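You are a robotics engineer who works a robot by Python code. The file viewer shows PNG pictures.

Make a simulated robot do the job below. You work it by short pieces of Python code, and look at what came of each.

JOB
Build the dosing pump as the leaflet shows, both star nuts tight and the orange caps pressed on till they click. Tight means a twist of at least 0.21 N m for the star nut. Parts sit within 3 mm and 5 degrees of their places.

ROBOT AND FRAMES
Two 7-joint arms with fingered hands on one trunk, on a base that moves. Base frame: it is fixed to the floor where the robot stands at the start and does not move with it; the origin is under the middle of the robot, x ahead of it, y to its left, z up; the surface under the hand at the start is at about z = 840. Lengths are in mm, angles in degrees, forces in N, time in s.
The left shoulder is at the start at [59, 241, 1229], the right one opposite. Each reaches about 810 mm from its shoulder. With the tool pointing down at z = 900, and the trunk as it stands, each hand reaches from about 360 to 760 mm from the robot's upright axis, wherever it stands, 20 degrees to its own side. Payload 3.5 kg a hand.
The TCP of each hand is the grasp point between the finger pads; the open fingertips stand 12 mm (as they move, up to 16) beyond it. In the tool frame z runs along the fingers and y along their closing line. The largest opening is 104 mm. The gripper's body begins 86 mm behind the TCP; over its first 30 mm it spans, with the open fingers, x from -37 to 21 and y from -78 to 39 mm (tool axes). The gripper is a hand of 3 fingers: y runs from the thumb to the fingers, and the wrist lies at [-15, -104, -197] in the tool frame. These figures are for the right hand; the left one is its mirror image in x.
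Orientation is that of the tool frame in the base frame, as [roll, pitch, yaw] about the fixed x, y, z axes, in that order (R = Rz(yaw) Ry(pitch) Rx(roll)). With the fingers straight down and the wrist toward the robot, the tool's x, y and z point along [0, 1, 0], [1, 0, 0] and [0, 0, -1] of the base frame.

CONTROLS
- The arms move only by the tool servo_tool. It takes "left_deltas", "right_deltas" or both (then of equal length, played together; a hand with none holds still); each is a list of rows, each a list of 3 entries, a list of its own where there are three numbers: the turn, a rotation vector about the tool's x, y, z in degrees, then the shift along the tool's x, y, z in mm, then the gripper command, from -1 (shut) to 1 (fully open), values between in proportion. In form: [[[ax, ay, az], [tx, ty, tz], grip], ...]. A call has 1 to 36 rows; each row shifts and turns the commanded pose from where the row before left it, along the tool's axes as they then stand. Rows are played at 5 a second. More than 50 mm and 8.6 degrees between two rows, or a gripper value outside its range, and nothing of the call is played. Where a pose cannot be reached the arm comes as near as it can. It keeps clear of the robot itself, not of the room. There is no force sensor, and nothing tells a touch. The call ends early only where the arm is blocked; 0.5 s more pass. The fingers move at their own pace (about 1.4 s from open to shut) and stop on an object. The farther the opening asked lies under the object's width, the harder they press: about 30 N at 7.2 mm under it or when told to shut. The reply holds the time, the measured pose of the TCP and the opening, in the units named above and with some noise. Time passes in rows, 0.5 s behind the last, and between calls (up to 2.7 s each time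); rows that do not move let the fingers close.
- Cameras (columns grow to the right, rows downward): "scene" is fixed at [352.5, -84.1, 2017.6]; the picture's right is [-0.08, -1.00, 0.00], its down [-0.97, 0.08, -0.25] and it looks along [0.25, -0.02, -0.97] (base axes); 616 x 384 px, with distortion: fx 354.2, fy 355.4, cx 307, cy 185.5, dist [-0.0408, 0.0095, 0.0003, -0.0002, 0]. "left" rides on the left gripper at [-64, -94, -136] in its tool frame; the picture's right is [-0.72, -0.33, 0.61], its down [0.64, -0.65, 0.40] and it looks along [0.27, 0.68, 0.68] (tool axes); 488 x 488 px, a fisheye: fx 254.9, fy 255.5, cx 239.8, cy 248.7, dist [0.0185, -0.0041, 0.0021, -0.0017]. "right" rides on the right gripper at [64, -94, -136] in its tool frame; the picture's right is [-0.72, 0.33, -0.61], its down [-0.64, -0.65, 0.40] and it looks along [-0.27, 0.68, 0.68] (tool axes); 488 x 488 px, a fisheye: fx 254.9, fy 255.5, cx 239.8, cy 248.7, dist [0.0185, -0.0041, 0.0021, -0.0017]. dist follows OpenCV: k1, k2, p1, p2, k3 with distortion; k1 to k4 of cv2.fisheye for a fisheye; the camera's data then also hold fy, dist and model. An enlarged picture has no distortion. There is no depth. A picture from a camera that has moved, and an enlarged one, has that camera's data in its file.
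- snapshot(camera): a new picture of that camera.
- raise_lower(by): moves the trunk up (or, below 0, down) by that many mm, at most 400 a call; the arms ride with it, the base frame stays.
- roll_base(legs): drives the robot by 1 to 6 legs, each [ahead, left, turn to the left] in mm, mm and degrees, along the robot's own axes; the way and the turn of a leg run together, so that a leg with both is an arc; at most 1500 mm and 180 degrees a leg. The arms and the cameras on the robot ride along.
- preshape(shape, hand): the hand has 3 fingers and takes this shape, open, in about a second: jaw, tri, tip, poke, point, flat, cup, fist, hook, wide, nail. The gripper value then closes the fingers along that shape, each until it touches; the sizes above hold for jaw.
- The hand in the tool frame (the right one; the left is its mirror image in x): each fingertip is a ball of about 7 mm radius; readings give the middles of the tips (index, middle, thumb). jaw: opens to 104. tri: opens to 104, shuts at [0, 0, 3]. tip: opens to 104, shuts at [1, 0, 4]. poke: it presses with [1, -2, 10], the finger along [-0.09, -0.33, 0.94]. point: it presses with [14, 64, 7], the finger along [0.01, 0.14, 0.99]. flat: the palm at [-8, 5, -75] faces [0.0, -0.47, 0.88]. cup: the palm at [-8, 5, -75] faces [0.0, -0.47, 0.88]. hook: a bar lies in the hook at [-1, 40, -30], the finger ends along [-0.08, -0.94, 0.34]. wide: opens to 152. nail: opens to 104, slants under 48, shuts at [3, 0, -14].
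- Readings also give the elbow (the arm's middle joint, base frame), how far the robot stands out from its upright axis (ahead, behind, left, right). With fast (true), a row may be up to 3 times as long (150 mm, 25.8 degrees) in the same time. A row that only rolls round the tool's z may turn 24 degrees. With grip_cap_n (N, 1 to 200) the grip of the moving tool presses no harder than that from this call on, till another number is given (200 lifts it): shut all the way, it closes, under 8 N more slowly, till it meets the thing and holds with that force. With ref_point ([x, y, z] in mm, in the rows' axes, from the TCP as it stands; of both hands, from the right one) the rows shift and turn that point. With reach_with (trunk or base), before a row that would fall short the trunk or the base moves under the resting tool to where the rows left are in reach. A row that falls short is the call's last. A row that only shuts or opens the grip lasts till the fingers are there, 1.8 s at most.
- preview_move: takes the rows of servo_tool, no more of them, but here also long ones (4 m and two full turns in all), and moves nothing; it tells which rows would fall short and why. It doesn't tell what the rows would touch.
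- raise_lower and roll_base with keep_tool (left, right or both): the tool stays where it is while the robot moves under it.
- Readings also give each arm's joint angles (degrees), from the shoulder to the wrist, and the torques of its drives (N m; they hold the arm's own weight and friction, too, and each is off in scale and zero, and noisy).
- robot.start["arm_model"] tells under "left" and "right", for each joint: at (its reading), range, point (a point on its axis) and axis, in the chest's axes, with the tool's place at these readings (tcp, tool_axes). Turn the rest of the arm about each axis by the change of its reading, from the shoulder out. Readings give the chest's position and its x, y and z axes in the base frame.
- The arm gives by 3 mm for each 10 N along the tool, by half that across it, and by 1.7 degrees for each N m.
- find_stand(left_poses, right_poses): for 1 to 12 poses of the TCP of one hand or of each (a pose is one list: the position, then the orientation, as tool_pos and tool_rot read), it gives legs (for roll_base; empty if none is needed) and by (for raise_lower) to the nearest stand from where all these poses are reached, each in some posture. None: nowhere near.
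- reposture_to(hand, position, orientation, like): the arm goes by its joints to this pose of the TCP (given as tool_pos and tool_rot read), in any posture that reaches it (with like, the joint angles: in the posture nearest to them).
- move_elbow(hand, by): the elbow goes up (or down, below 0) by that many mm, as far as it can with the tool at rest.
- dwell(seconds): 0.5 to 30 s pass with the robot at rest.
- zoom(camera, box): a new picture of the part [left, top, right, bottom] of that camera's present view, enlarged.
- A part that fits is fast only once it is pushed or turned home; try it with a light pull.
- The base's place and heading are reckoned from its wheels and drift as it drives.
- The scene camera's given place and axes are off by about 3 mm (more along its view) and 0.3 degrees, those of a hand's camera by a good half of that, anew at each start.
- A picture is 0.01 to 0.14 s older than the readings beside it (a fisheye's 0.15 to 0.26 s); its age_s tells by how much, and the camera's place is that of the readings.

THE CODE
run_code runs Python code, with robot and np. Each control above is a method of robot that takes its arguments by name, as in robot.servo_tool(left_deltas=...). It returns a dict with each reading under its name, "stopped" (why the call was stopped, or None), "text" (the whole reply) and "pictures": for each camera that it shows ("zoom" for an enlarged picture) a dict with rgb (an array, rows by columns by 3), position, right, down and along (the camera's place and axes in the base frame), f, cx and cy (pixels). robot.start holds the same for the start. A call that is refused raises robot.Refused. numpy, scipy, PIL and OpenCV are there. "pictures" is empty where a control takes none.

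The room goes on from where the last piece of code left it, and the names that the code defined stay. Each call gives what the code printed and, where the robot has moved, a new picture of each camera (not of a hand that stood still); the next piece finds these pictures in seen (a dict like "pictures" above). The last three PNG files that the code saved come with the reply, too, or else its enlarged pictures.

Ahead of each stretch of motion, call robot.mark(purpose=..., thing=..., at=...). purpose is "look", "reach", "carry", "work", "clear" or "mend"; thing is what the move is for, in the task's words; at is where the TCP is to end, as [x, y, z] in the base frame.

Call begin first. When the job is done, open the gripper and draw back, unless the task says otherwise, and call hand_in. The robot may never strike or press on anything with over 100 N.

Request:
begin()

```text
The code runs in /workdir/runs/start0.
time: 0.0
left_tool_pos: [549.2, 144.2, 1235.1]
left_tool_rot: [179.9, 0.0, 90.0]
left_width: 103.4
left_shape: jaw
left_fingertips: [[-6.4, 58.5, 3.9], [11.0, 59.2, 4.3], [-0.1, -58.7, 1.8]]
left_joint angles: [96.3, 24.0, -48.7, 92.3, 55.0, -111.4, 49.0]
left_joint torques: [14.35, 0.94, 5.3, -0.61, -0.25, 0.33, 0.01]
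left_elbow: [344.8, 342.5, 1248.2]
right_tool_pos: [421.5, -213.9, 1164.4]
right_tool_rot: [-180.0, 0.0, 90.0]
right_width: 103.7
right_shape: jaw
right_fingertips: [[5.8, 58.0, 2.8], [-11.2, 58.6, 3.6], [0.3, -58.8, 2.4]]
right_joint angles: [84.1, 49.4, -44.0, 131.7, -110.2, 112.4, -114.3]
right_joint torques: [10.03, 0.28, 4.58, -0.78, -0.68, -0.3, 0.15]
right_elbow: [268.6, -454.7, 1204.8]
trunk travel left (down, up): [-325.0, 429.0]
robot x, y, heading: [0.1, -0.4, 0.3]
stands out: [625.0, 240.0, 419.0, 530.0]
chest position: [38.7, 0.3, 1230.9]
chest axes: [[0.9941, 0.0, -0.1082], [0.0, 1.0, 0.0], [0.1082, 0.0, 0.9941]]
at 0 s; pictures: scene, right, left
```

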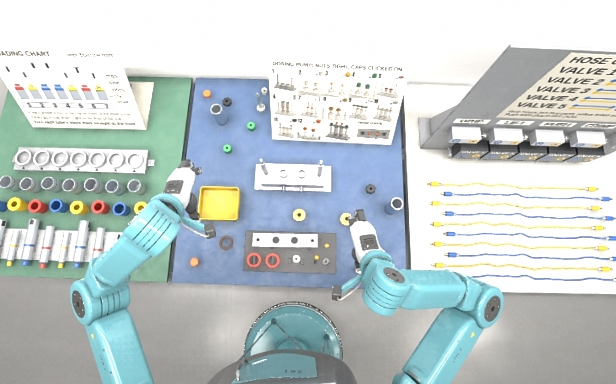

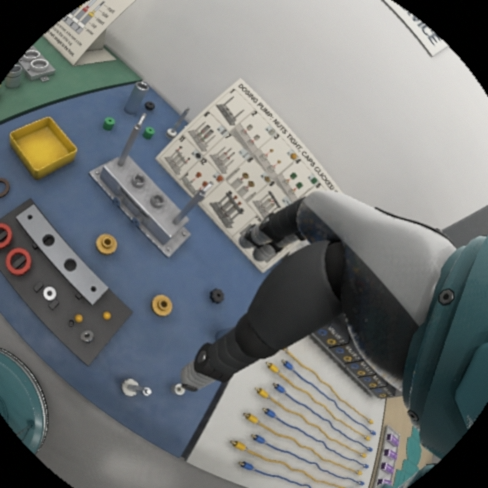

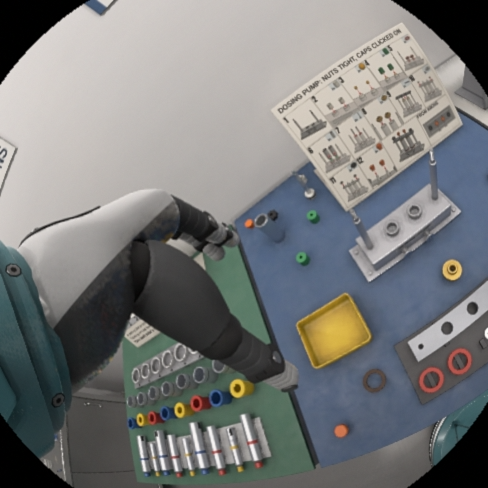

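```python
print(robot.start.keys())
print(robot.start['arm_model'])
for k,v in robot.start['pictures'].items():
    print(k,{a:b for a,b in v.items() if a!='rgb'})
r=robot.zoom(camera='scene',box=[265,55,410,150])
print(r['text'])
print({a:b for a,b in r['pictures']['zoom'].items() if a!='rgb'}, r['pictures']['zoom']['rgb'].shape)
r=robot.zoom(camera='left',box=[265,15,470,220])
```

```text
dict_keys(['stopped', 'text', 'time', 'left_tool_pos', 'left_tool_rot', 'left_width', 'left_shape', 'left_fingertips', 'left_joint angles', 'left_joint torques', 'left_elbow', 'right_tool_pos', 'right_tool_rot', 'right_width', 'right_shape', 'right_fingertips', 'right_joint angles', 'right_joint torques', 'right_elbow', 'trunk travel left (down, up)', 'robot x, y, heading', 'stands out', 'chest position', 'chest axes', 'pictures', 'arm_model'])
{'left': {'at': [96.31, 24.04, -48.74, 92.3, 54.97, -111.42, 48.98], 'range': [[-66.0, 170.0], [-23.0, 147.0], [-147.0, 147.0], [2.0, 144.0], [-164.0, 164.0], [-115.0, 115.0], [-172.0, 172.0]], 'point': [[20.0, 173.5, 0.0], [20.0, 240.5, 0.0], [102.1, 277.4, 9.1], [300.4, 343.7, 50.1], [344.2, 292.0, 114.7], [381.2, 159.1, 244.3], [418.8, 159.1, 204.2]], 'axis': [[0.0, -1.0, 0.0], [-0.1098, 0.0, 0.9939], [-0.9077, -0.4074, -0.1003], [0.3496, -0.6023, -0.7176], [-0.1954, 0.7023, -0.6846], [-0.5496, -0.6565, -0.5166], [-0.6848, -0.0001, 0.7287]], 'slides': [False, False, False, False, False, False, False], 'tcp': [506.4, 144.0, 59.5], 'tool_axes': [[-0.0002, 1.0, -0.0001], [0.9941, 0.0002, 0.1083], [0.1083, 0.0, -0.9941]]}, 'right': {'at': [84.1, 49.42, -44.03, 131.72, -110.21, 112.38, -114.27], 'range': [[-66.0, 170.0], [-23.0, 147.0], [-147.0, 147.0], [2.0, 144.0], [-164.0, 164.0], [-115.0, 115.0], [-172.0, 172.0]], 'point': [[20.0, -173.5, 0.0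], [20.0, -240.5, 0.0], [78.6, -309.2, -6.1], [232.4, -456.6, -1.2], [259.2, -389.1, 57.9], [262.3, -229.6, 159.7], [299.9, -229.6, 119.6]], 'axis': [[0.0, -1.0, 0.0], [-0.1028, 0.0, -0.9947], [0.6471, -0.7595, -0.0669], [-0.4717, -0.4677, 0.7475], [0.0164, 0.8429, 0.5378], [-0.6644, 0.4111, -0.6241], [0.6847, 0.0, -0.7289]], 'slides': [False, False, False, False, False, False, False], 'tcp': [387.4, -214.5, -25.1], 'tool_axes': [[0.0, 1.0, 0.0], [0.9941, 0.0, 0.1082], [0.1082, 0.0, -0.9941]]}}
scene {'position': array([ 352.5,  -84.1, 2017.6]), 'right': array([-0.0791, -0.9969,  0.    ]), 'down': array([-0.9654,  0.0766, -0.2492]), 'along': array([ 0.2484, -0.0197, -0.9685]), 'f': 354.2, 'cx': 307.0, 'cy': 185.5, 'fy': 355.4, 'dist': array([-0.0408,  0.0095,  0.0003, -0.0002,  0.    ]), 'model': 'radial', 'age_s': 0.118}
right {'position': array([ 325.9, -150.4, 1300.4]), 'right': array([ 0.326 , -0.7193,  0.6134]), 'down': array([-0.6531, -0.6405, -0.404 ]), 'along': array([ 0.6835, -0.2689, -0.6786]), 'f': 254.9, 'cx': 239.8, 'cy': 248.7, 'fy': 255.5, 'dist': array([ 0.0185, -0.0041,  0.0021, -0.0017]), 'model': 'fisheye', 'age_s': 0.246}
left {'position': array([ 455.8,   80.9, 1369.7]), 'right': array([-0.3263, -0.7193, -0.6133]), 'down': array([-0.6532,  0.6406, -0.4037]), 'along': array([ 0.6832,  0.2688, -0.6789]), 'f': 254.9, 'cx': 239.8, 'cy': 248.7, 'fy': 255.5, 'dist': array([ 0.0185, -0.0041,  0.0021, -0.0017]), 'model': 'fisheye', 'age_s': 0.17}
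4.02 times; it has an f, cx and cy of its own
{'position': array([ 352.5,  -84.1, 2017.6]), 'right': array([-0.0791, -0.9969,  0.    ]), 'down': array([-0.9654,  0.0766, -0.2492]), 'along': array([ 0.2484, -0.0197, -0.9685]), 'f': 1422.9, 'cx': 184.1, 'cy': 527.1, 'age_s': 0.118} (385, 616, 3)
at 0 s; pictures: 002_zoom.png, 003_zoom.png
```

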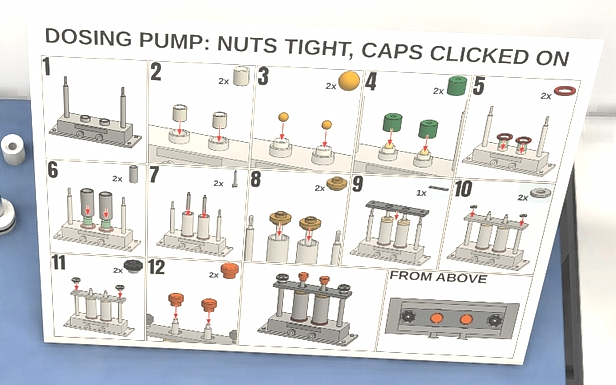

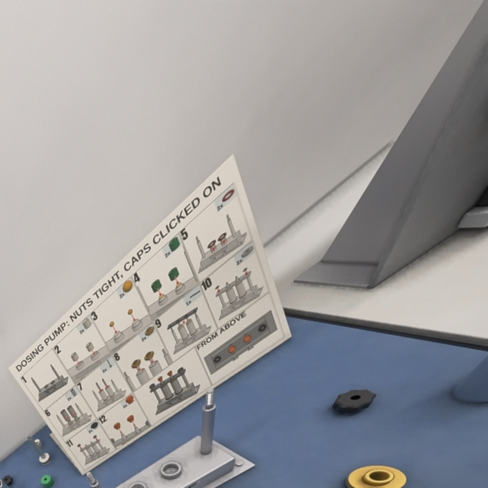

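```python
from PIL import Image
import cv2
def zm(cam,box,name=None,scale=2):
    r=robot.zoom(camera=cam,box=box)
    p=r['pictures']['zoom']
    if name:
        im=Image.fromarray(p['rgb'].astype(np.uint8))
        im=im.resize((int(im.width*scale),int(im.height*scale)),Image.LANCZOS)
        im.save(name)
    return p
zm('scene',[270,65,350,115],'a.png')
zm('scene',[330,67,410,117],'b.png')
zm('scene',[270,100,350,150],'c.png')
```

```text
at 0 s; pictures: a.png, b.png, c.png
```

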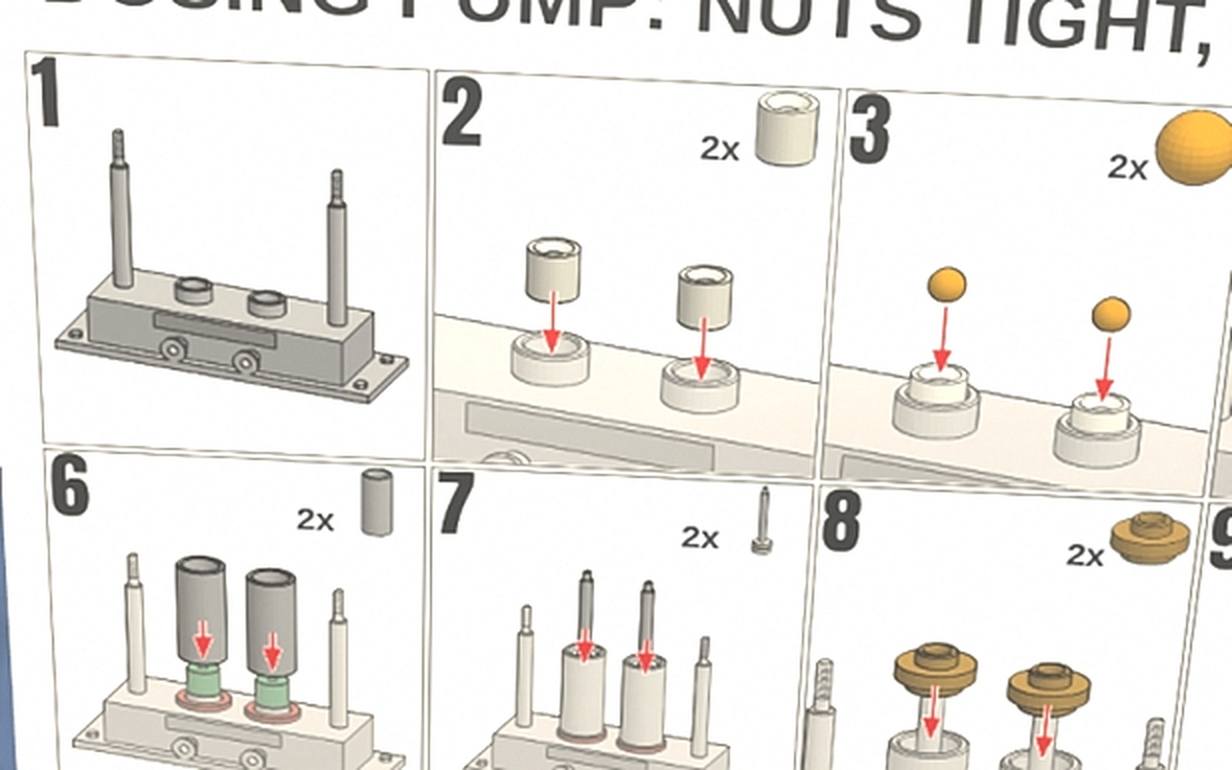

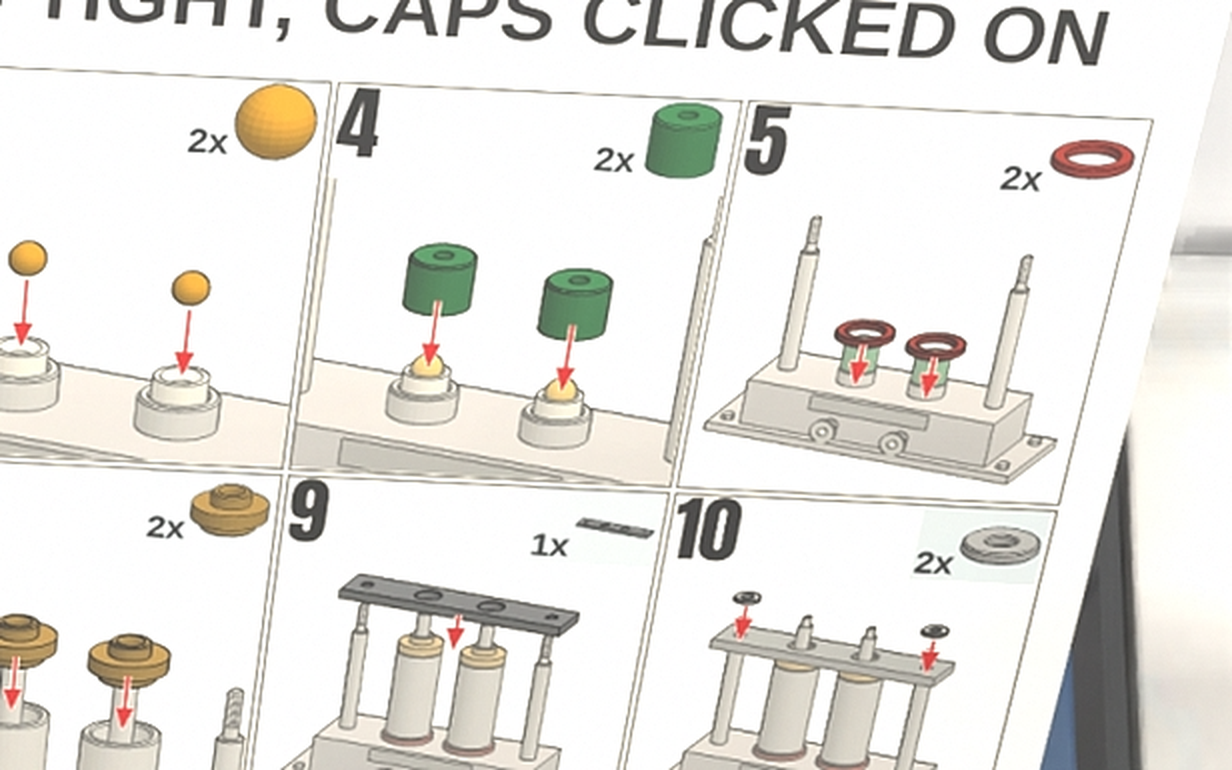

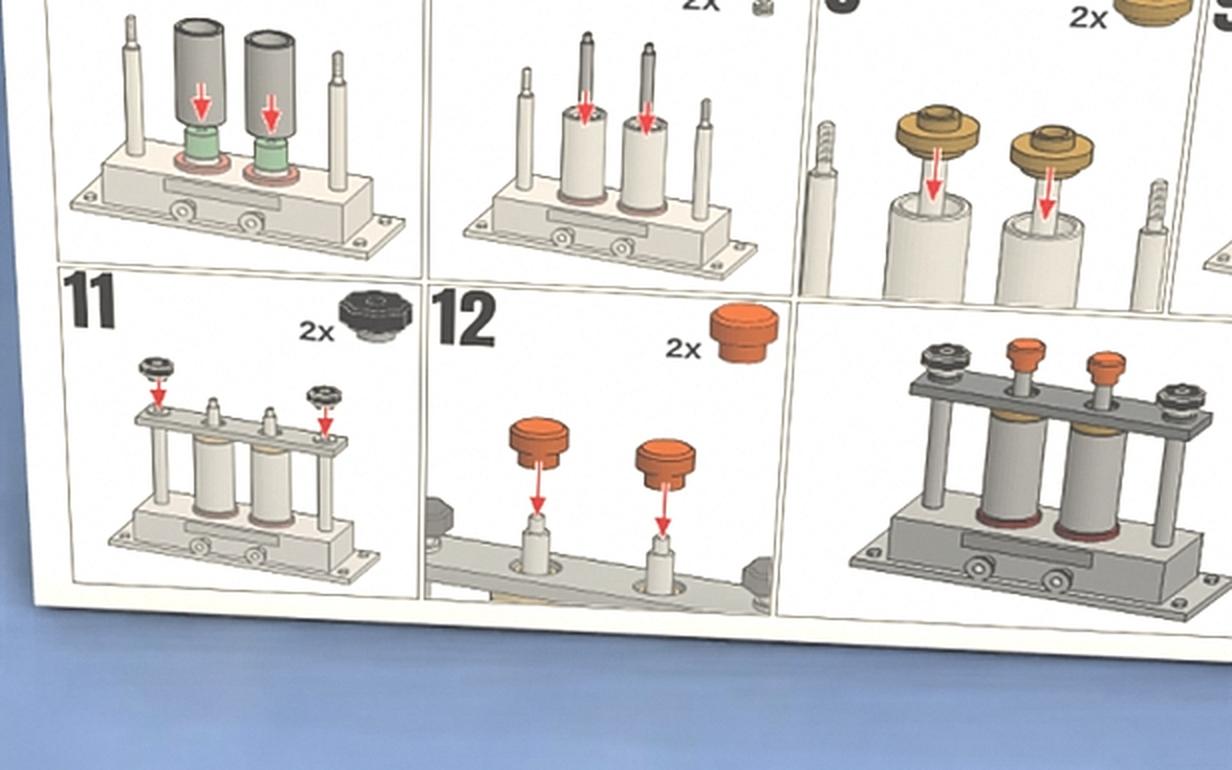

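```python
zm('scene',[180,75,300,165],'a.png')
zm('scene',[180,195,340,290],'b.png')
zm('scene',[250,150,415,260],'c.png')
```

```text
at 0 s; pictures: a.png, b.png, c.png
```

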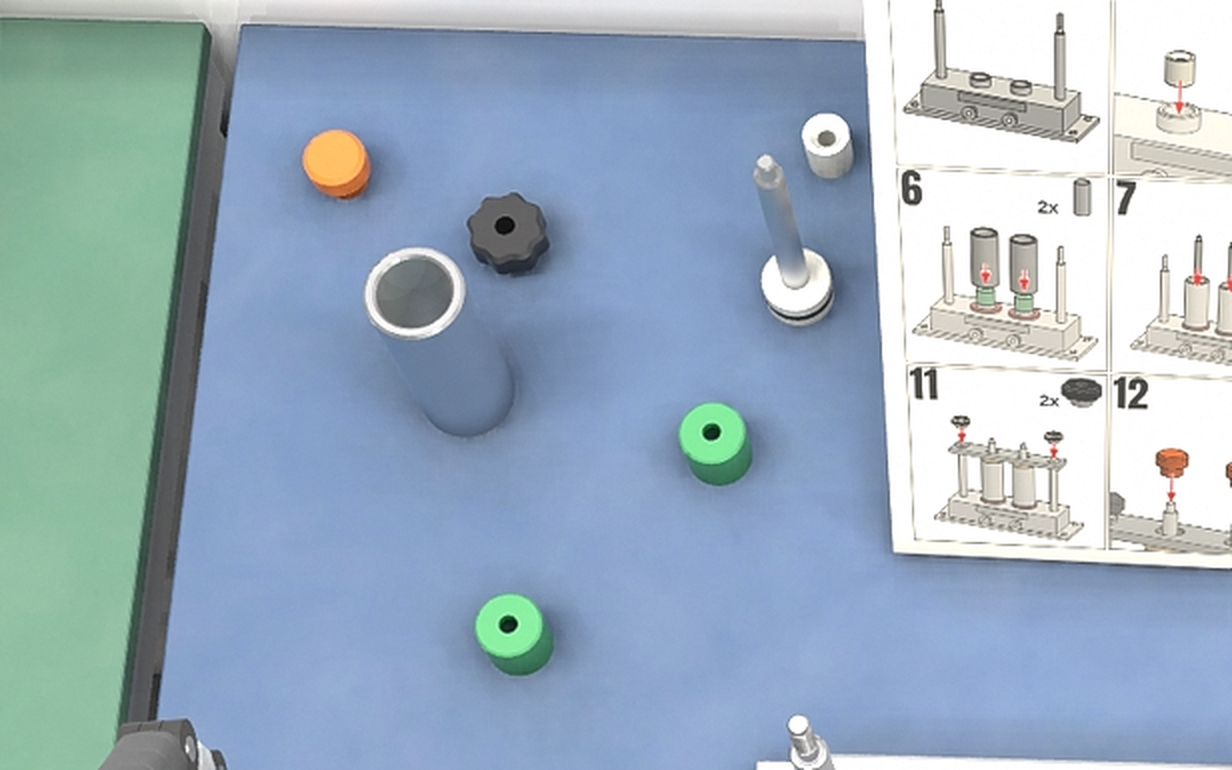

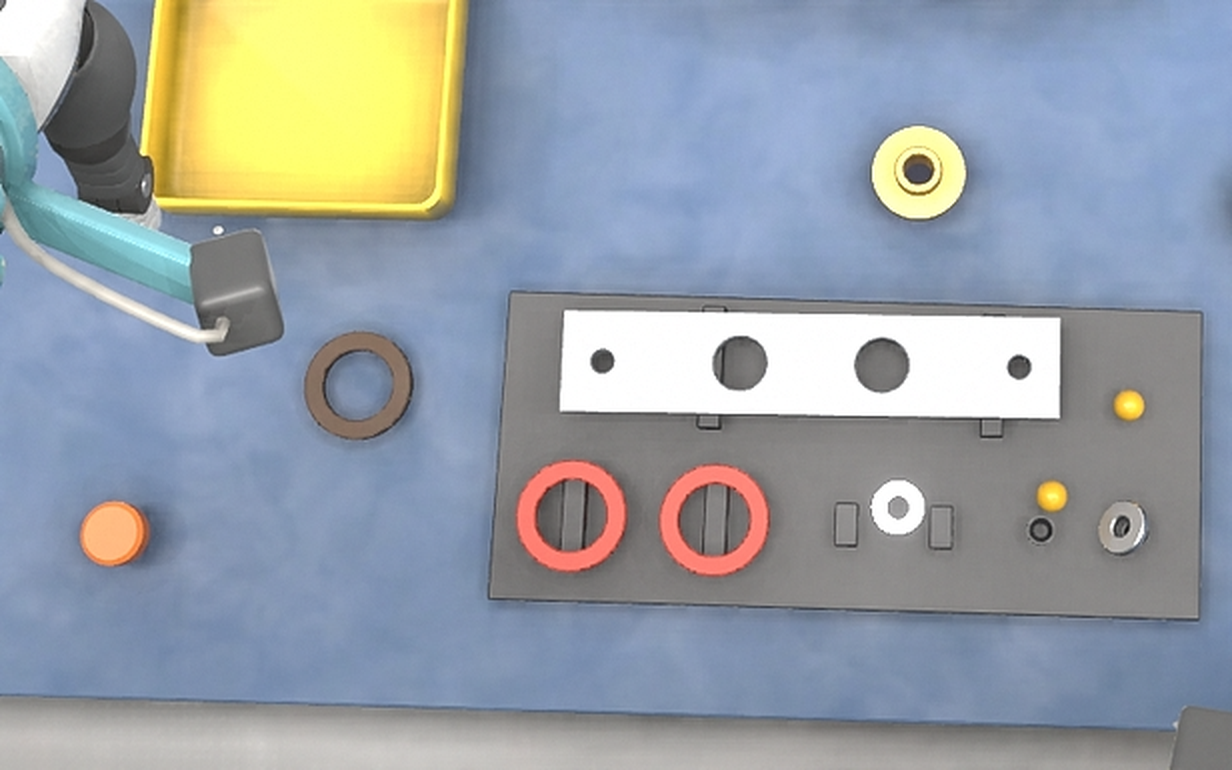

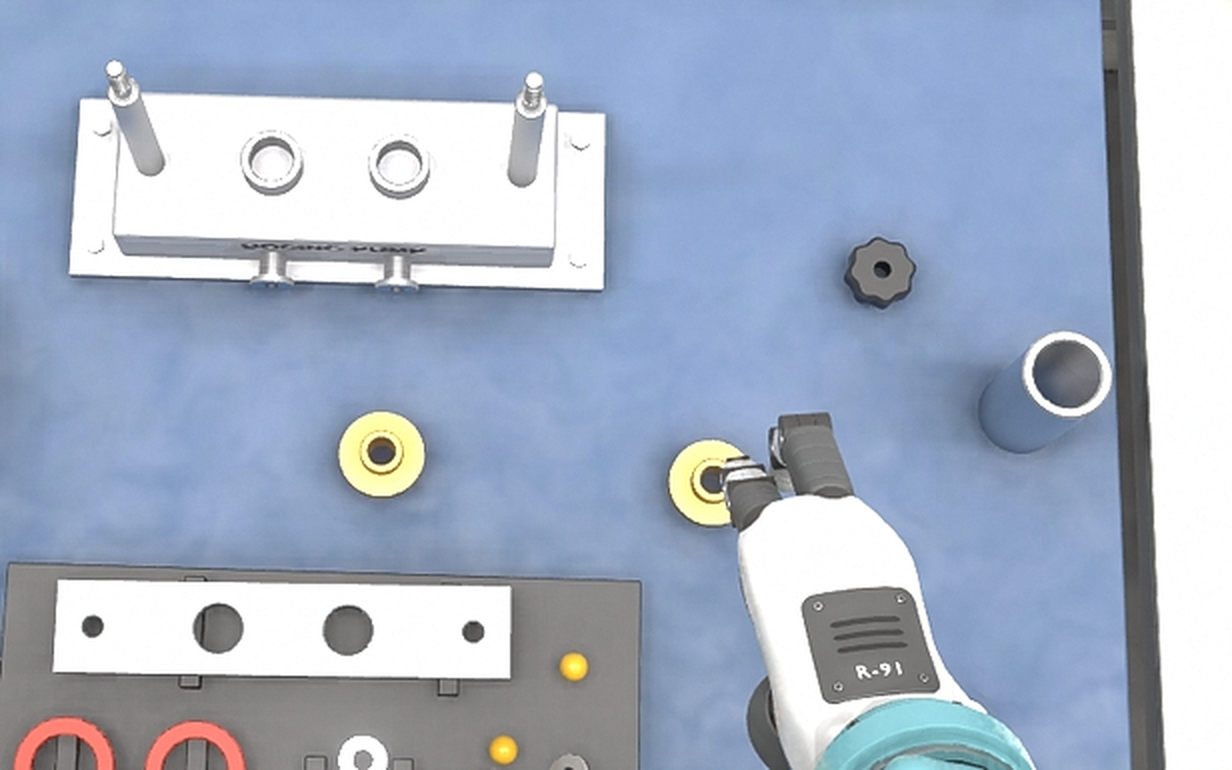

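```python
zm('scene',[280,232,344,272],'a.png')
zm('right',[20,260,140,380],'b.png')
zm('right',[100,340,220,440],'c.png')
```

```text
at 0 s; pictures: a.png, b.png, c.png
```

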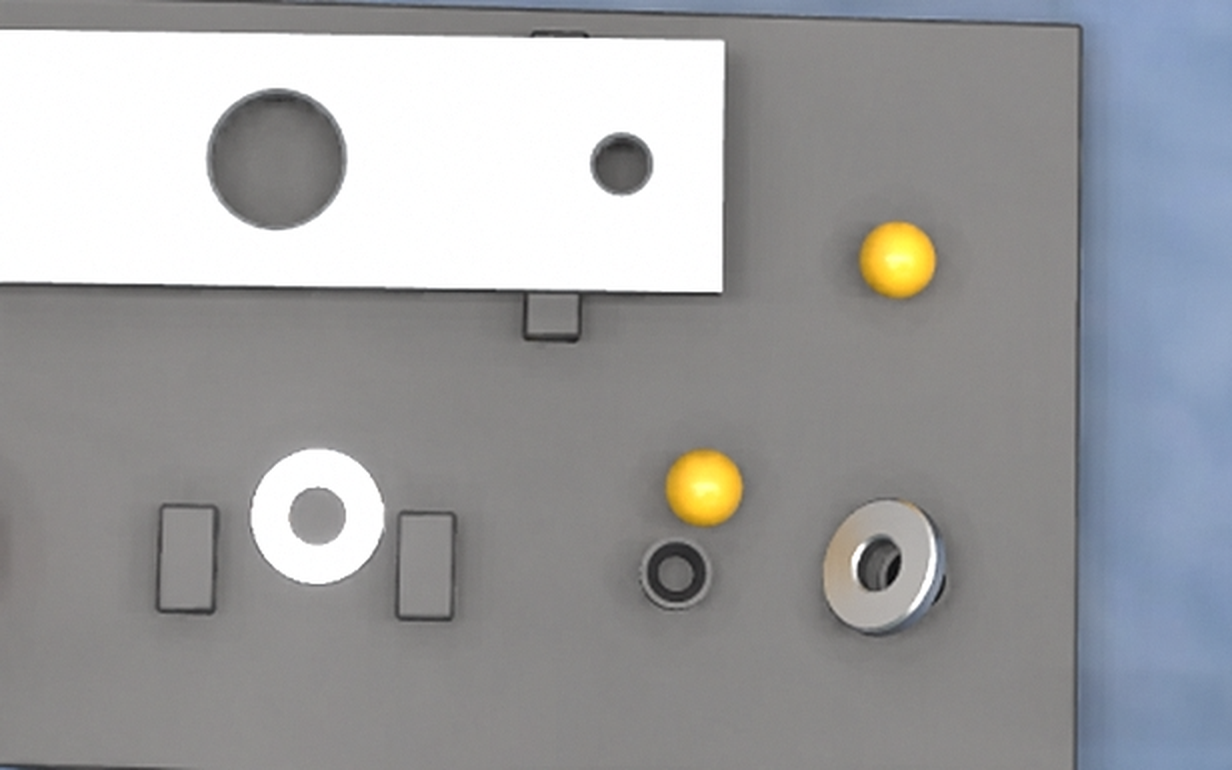

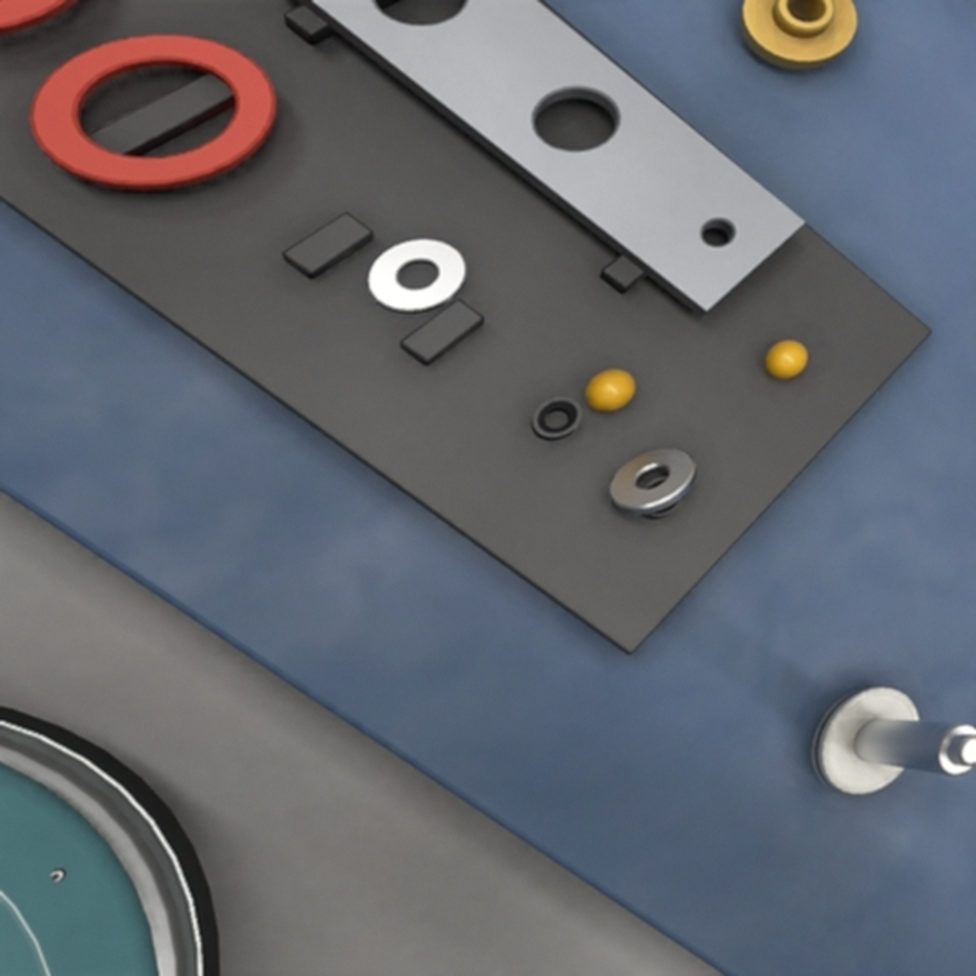

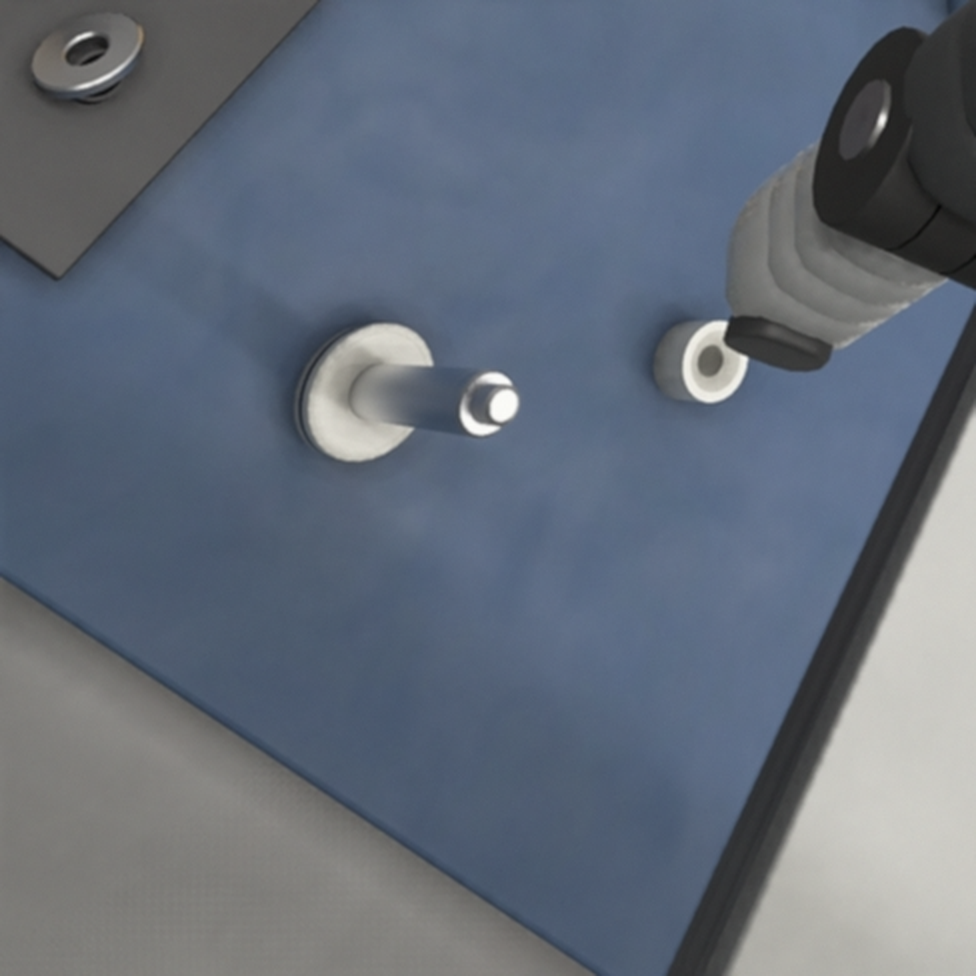

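```python
from scipy.spatial.transform import Rotation as Rot
from scipy.optimize import least_squares
np.set_printoptions(precision=2,suppress=True,linewidth=160)
def camR(p): return np.array([p['right'],p['down'],p['along']]).T  # cols
def ray(p,u,v):
    f=p['f']; fy=p.get('fy',f)
    x=(u-p['cx'])/f; y=(v-p['cy'])/fy
    m=p.get('model')
    if m=='radial':
        K=np.array([[f,0,p['cx']],[0,fy,p['cy']],[0,0,1]])
        q=cv2.undistortPoints(np.array([[[u,v]]],float),K,np.array(p['dist']))[0,0]; d=np.array([q[0],q[1],1.])
    elif m=='fisheye':
        td=np.hypot(x,y); t=td; k=p['dist']
        for i in range(20): t=td/(1+k[0]*t**2+k[1]*t**4+k[2]*t**6+k[3]*t**8)
        d=np.array([np.sin(t)*x/max(td,1e-9),np.sin(t)*y/max(td,1e-9),np.cos(t)])
    else: d=np.array([x,y,1.])
    d=camR(p)@d
    return np.array(p['position'],float),d/np.linalg.norm(d)
def proj(p,X):
    X=np.atleast_2d(np.array(X,float)); c=(X-p['position'])@camR(p)
    f=p['f']; fy=p.get('fy',f); m=p.get('model')
    if m=='fisheye':
        r=np.hypot(c[:,0],c[:,1]); t=np.arctan2(r,c[:,2]); k=p['dist']
        td=t*(1+k[0]*t**2+k[1]*t**4+k[2]*t**6+k[3]*t**8); x=td*c[:,0]/np.maximum(r,1e-9); y=td*c[:,1]/np.maximum(r,1e-9)
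    else:
        x=c[:,0]/c[:,2]; y=c[:,1]/c[:,2]
        if m=='radial':
            k1,k2,p1,p2,k3=p['dist']; r2=x*x+y*y; g=1+k1*r2+k2*r2**2+k3*r2**3
            x,y=x*g+2*p1*x*y+p2*(r2+2*x*x), y*g+p1*(r2+2*y*y)+2*p2*x*y
    return np.stack([f*x+p['cx'],fy*y+p['cy']],1)
def onz(p,u,v,z):
    o,d=ray(p,u,v); return o+d*(z-o[2])/d[2]
def tri(rays):
    A=np.zeros((3,3));b=np.zeros(3)
    for o,d in rays:
        M=np.eye(3)-np.outer(d,d);A+=M;b+=M@o
    X=np.linalg.solve(A,b)
    return X,[float(np.linalg.norm(np.cross(X-o,d))) for o,d in rays]
S0=robot.start['pictures']
sc=S0['scene']
for n,(u,v,z) in dict(capA=(207,93,855),nutA=(227,101,855),barrelA=(222,120,840),cageA=(251,125,860),cageB=(227,148,860),pistA=(261,107,850),seatA=(264,91,855),
   sock1=(283.5,173,880),sock2=(301,174,880),glandA=(299,214,850),glandB=(345,218,850),nutB=(370,188,855),barrelB=(390,209,840),ring1=(253,259,850),ring2=(272,260,850),wash1=(296,259,845),ball1=(316,258,850),ball2=(326,246,850),wash2=(325,262,850),capB=(194,261,855),brown=(226,242,842),bridge=(285,240,850)).items():
    print(n,onz(sc,u,v,z))
```

```text
capA [1026.53  229.11  855.  ]
nutA [988.06 156.52 855.  ]
barrelA [921.98 179.19 840.  ]
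cageA [884.63  72.4  860.  ]
cageB [805.21 159.07 860.  ]
pistA [956.61  34.98 850.  ]
seatA [1017.16   20.68  855.  ]
sock1 [693.42 -32.23 880.  ]
sock2 [685.31 -90.37 880.  ]
glandA [556.56 -73.51 850.  ]
glandB [ 531.01 -225.12  850.  ]
nutB [ 625.12 -319.82  855.  ]
barrelB [ 550.77 -381.56  840.  ]
ring1 [421.58  85.89 850.  ]
ring2 [413.66  24.65 850.  ]
wash1 [411.   -52.87 845.  ]
ball1 [ 408.79 -117.81  850.  ]
ball2 [ 444.46 -153.62  850.  ]
wash2 [ 393.84 -145.72  850.  ]
capB [429.4  275.99 855.  ]
brown [483.83 173.75 842.  ]
bridge [474.43 -21.43 850.  ]
at 0 s; pictures: none, as the robot has not moved
```

```python
CUR={k:v for k,v in S0.items()}
def zat(cam,X,mag=6,name=None,scale=2,p=None):
    p=p or CUR[cam]
    u,v=proj(p,X)[0]
    H,W=p['rgb'].shape[:2]
    w,h=W/mag/2,H/mag/2
    u=min(max(u,w),W-w); v=min(max(v,h),H-h)
    box=[int(round(u-w)),int(round(v-h)),int(round(u+w)),int(round(v+h))]
    return zm(cam,box,name,scale)
def info(p): return {a:b for a,b in p.items() if a!='rgb'}
pl1=zat('left',[950,130,860],3.5,'a.png'); print(info(pl1))
pl2=zat('left',[690,-60,890],3.5,'b.png'); print(info(pl2))
pr2=zat('right',[690,-60,890],3.5,'c.png'); print(info(pr2))
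```

```text
{'position': array([ 455.8,   80.9, 1369.7]), 'right': array([-0.33, -0.72, -0.61]), 'down': array([-0.65,  0.64, -0.4 ]), 'along': array([ 0.68,  0.27, -0.68]), 'f': 804.9, 'cx': 92.5, 'cy': 357.5, 'age_s': 0.17}
{'position': array([ 455.8,   80.9, 1369.7]), 'right': array([-0.33, -0.72, -0.61]), 'down': array([-0.65,  0.64, -0.4 ]), 'along': array([ 0.68,  0.27, -0.68]), 'f': 517.8, 'cx': -189.4, 'cy': 320.5, 'age_s': 0.17}
{'position': array([ 325.9, -150.4, 1300.4]), 'right': array([ 0.33, -0.72,  0.61]), 'down': array([-0.65, -0.64, -0.4 ]), 'along': array([ 0.68, -0.27, -0.68]), 'f': 668.4, 'cx': 553.1, 'cy': 453.1, 'age_s': 0.246}
at 0 s; pictures: a.png, b.png, c.png
```

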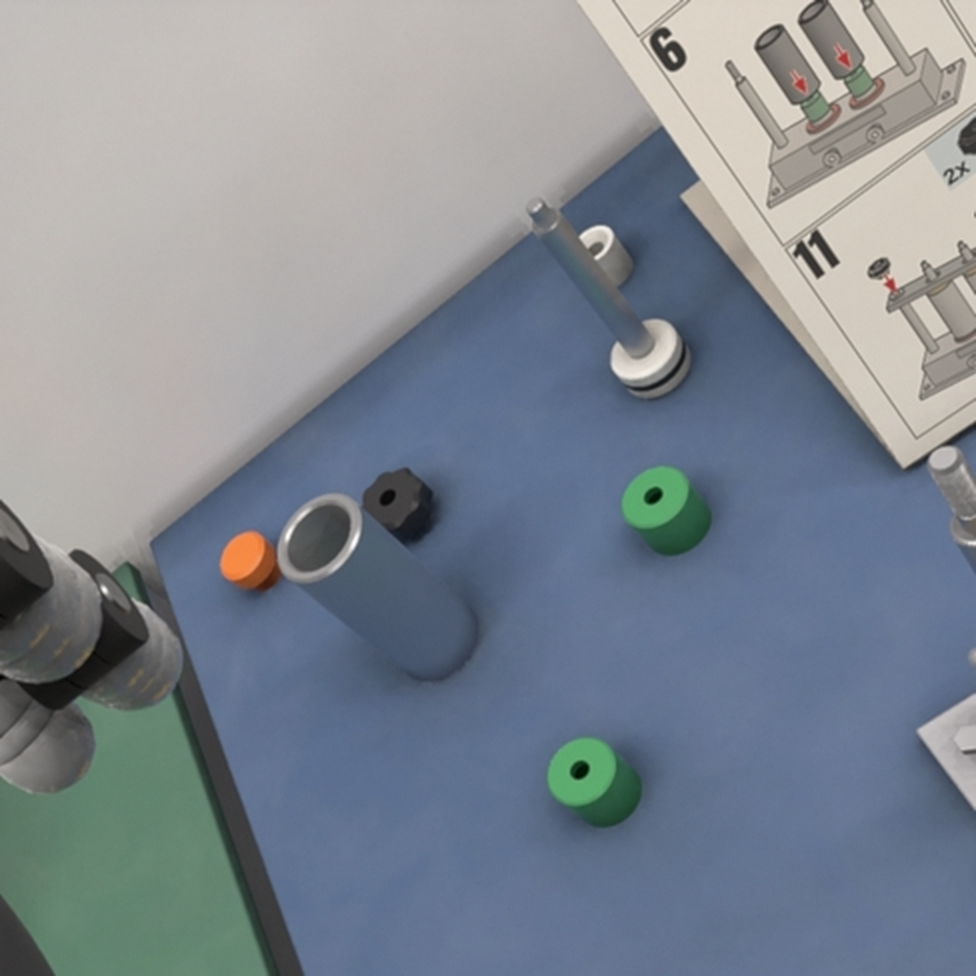

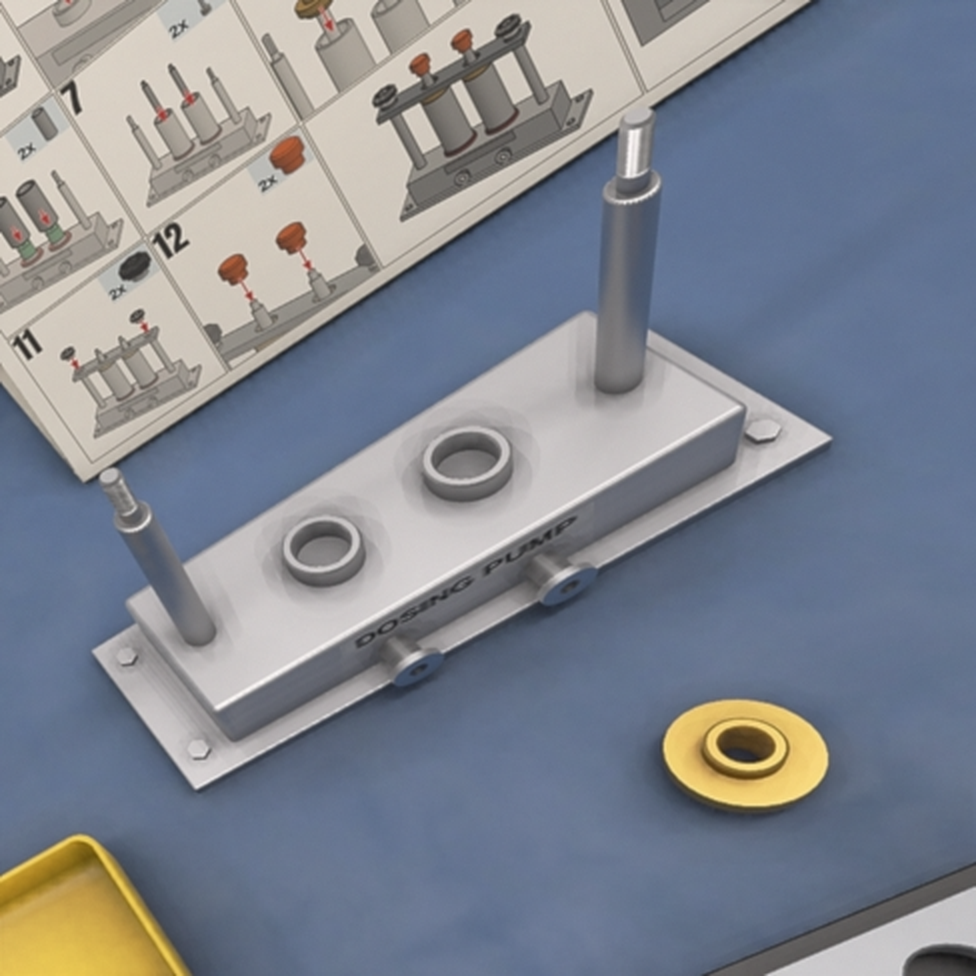

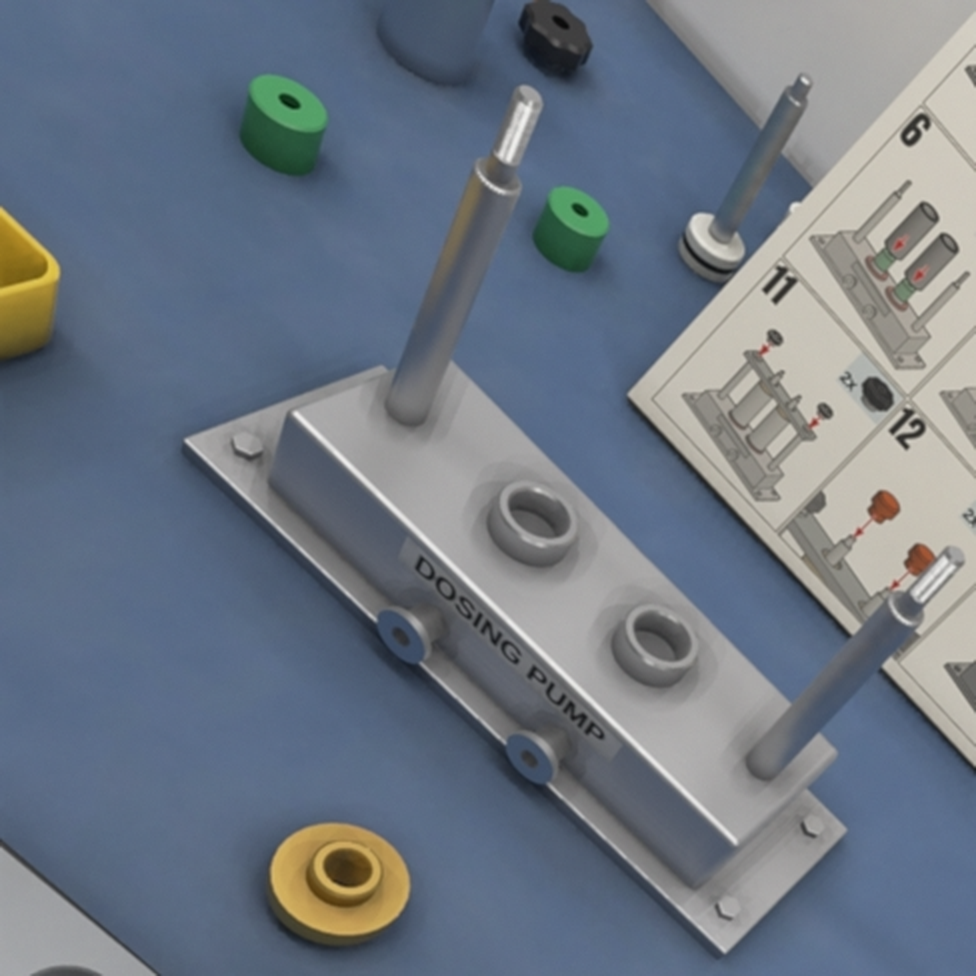

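```python
OBJ=dict(capA=[1026,229,855],nutA=[988,156,855],barrelA=[922,179,880],cageA=[885,72,855],cageB=[805,159,855],pistA=[956,35,880],seatA=[1017,20,850],
 sock1=[693,-32,880],sock2=[685,-90,880],stud1=[700,25,960],stud2=[678,-148,960],glandA=[556,-73,850],glandB=[531,-225,850],nutB=[625,-320,855],barrelB=[551,-381,880],
 ring1=[421,86,850],ring2=[414,25,850],wash1=[411,-53,845],ball1=[409,-118,850],ball2=[444,-154,850],wash2=[394,-146,850],capB=[429,276,855],bridgeL=[484,40,850],bridgeR=[468,-80,850])
pr=S0['right']
OBJ['pistB']=list(onz(pr,130,387,850)+[0,0,30]); OBJ['seatB']=list(onz(pr,179,389,855))
print(OBJ['pistB'],OBJ['seatB'])
def inview(p,X,m=15):
    c=(np.array(X,float)-p['position'])@camR(p)
    if c[2]<0.3*np.linalg.norm(c): return False
    u,v=proj(p,X)[0];H,W=p['rgb'].shape[:2]
    return m<u<W-m and m<v<H-m
Z0={}
for n,X in OBJ.items():
    for cam in ['scene','left','right']:
        if inview(S0[cam],X):
            try: Z0[n,cam]=zat(cam,X,6)
            except Exception as e: print(n,cam,e)
print(len(Z0))
def vcam(p,X,size,px=400):
    X=np.array(X,float);o=np.array(p['position'],float);a=X-o;D=np.linalg.norm(a);a/=D
    up=np.array([0,0,1.]) if abs(a[2])<0.93 else np.array([1.,0,0])
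    r=np.cross(a,up);r/=np.linalg.norm(r);d=np.cross(a,r)
    f=px/size*D
    q=dict(position=o,right=r,down=d,along=a,f=f,cx=(px-1)/2,cy=(px-1)/2)
    uu,vv=np.meshgrid(np.arange(px),np.arange(px))
    P=o+((uu-q['cx'])/f)[...,None]*r*D+((vv-q['cy'])/f)[...,None]*d*D+a*D
    m=proj(p,P.reshape(-1,3)).reshape(px,px,2).astype(np.float32)
    q['rgb']=cv2.remap(p['rgb'].astype(np.uint8),m[...,0],m[...,1],cv2.INTER_CUBIC)
    return q
def sheet(ims,cols,name):
    h,w=ims[0].shape[:2];rows=(len(ims)+cols-1)//cols
    S=np.zeros((rows*h,cols*w,3),np.uint8)
    for i,im in enumerate(ims): S[i//cols*h:i//cols*h+h,i%cols*w:i%cols*w+w]=im
    Image.fromarray(S).save(name)
def lab(im,t):
    im=np.ascontiguousarray(im);cv2.putText(im,t,(4,14),cv2.FONT_HERSHEY_SIMPLEX,0.45,(255,0,255),1,cv2.LINE_AA);return im
keys=list(Z0)
ims=[lab(vcam(Z0[k],OBJ[k[0]],110 if k[0][:4] in('barr','pist','stud','brid') else 60,240)['rgb'],k[0]+' '+k[1]) for k in keys]
sheet(ims[:24],6,'a.png');sheet(ims[24:48],6,'b.png');sheet(ims[48:],6,'c.png')
```

```text
[np.float64(361.41082476362044), np.float64(-262.9748036474277), np.float64(880.0)] [np.float64(403.2347387623017), np.float64(-342.64919763461165), np.float64(855.0)]
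66
at 0 s; pictures: a.png, b.png, c.png
```

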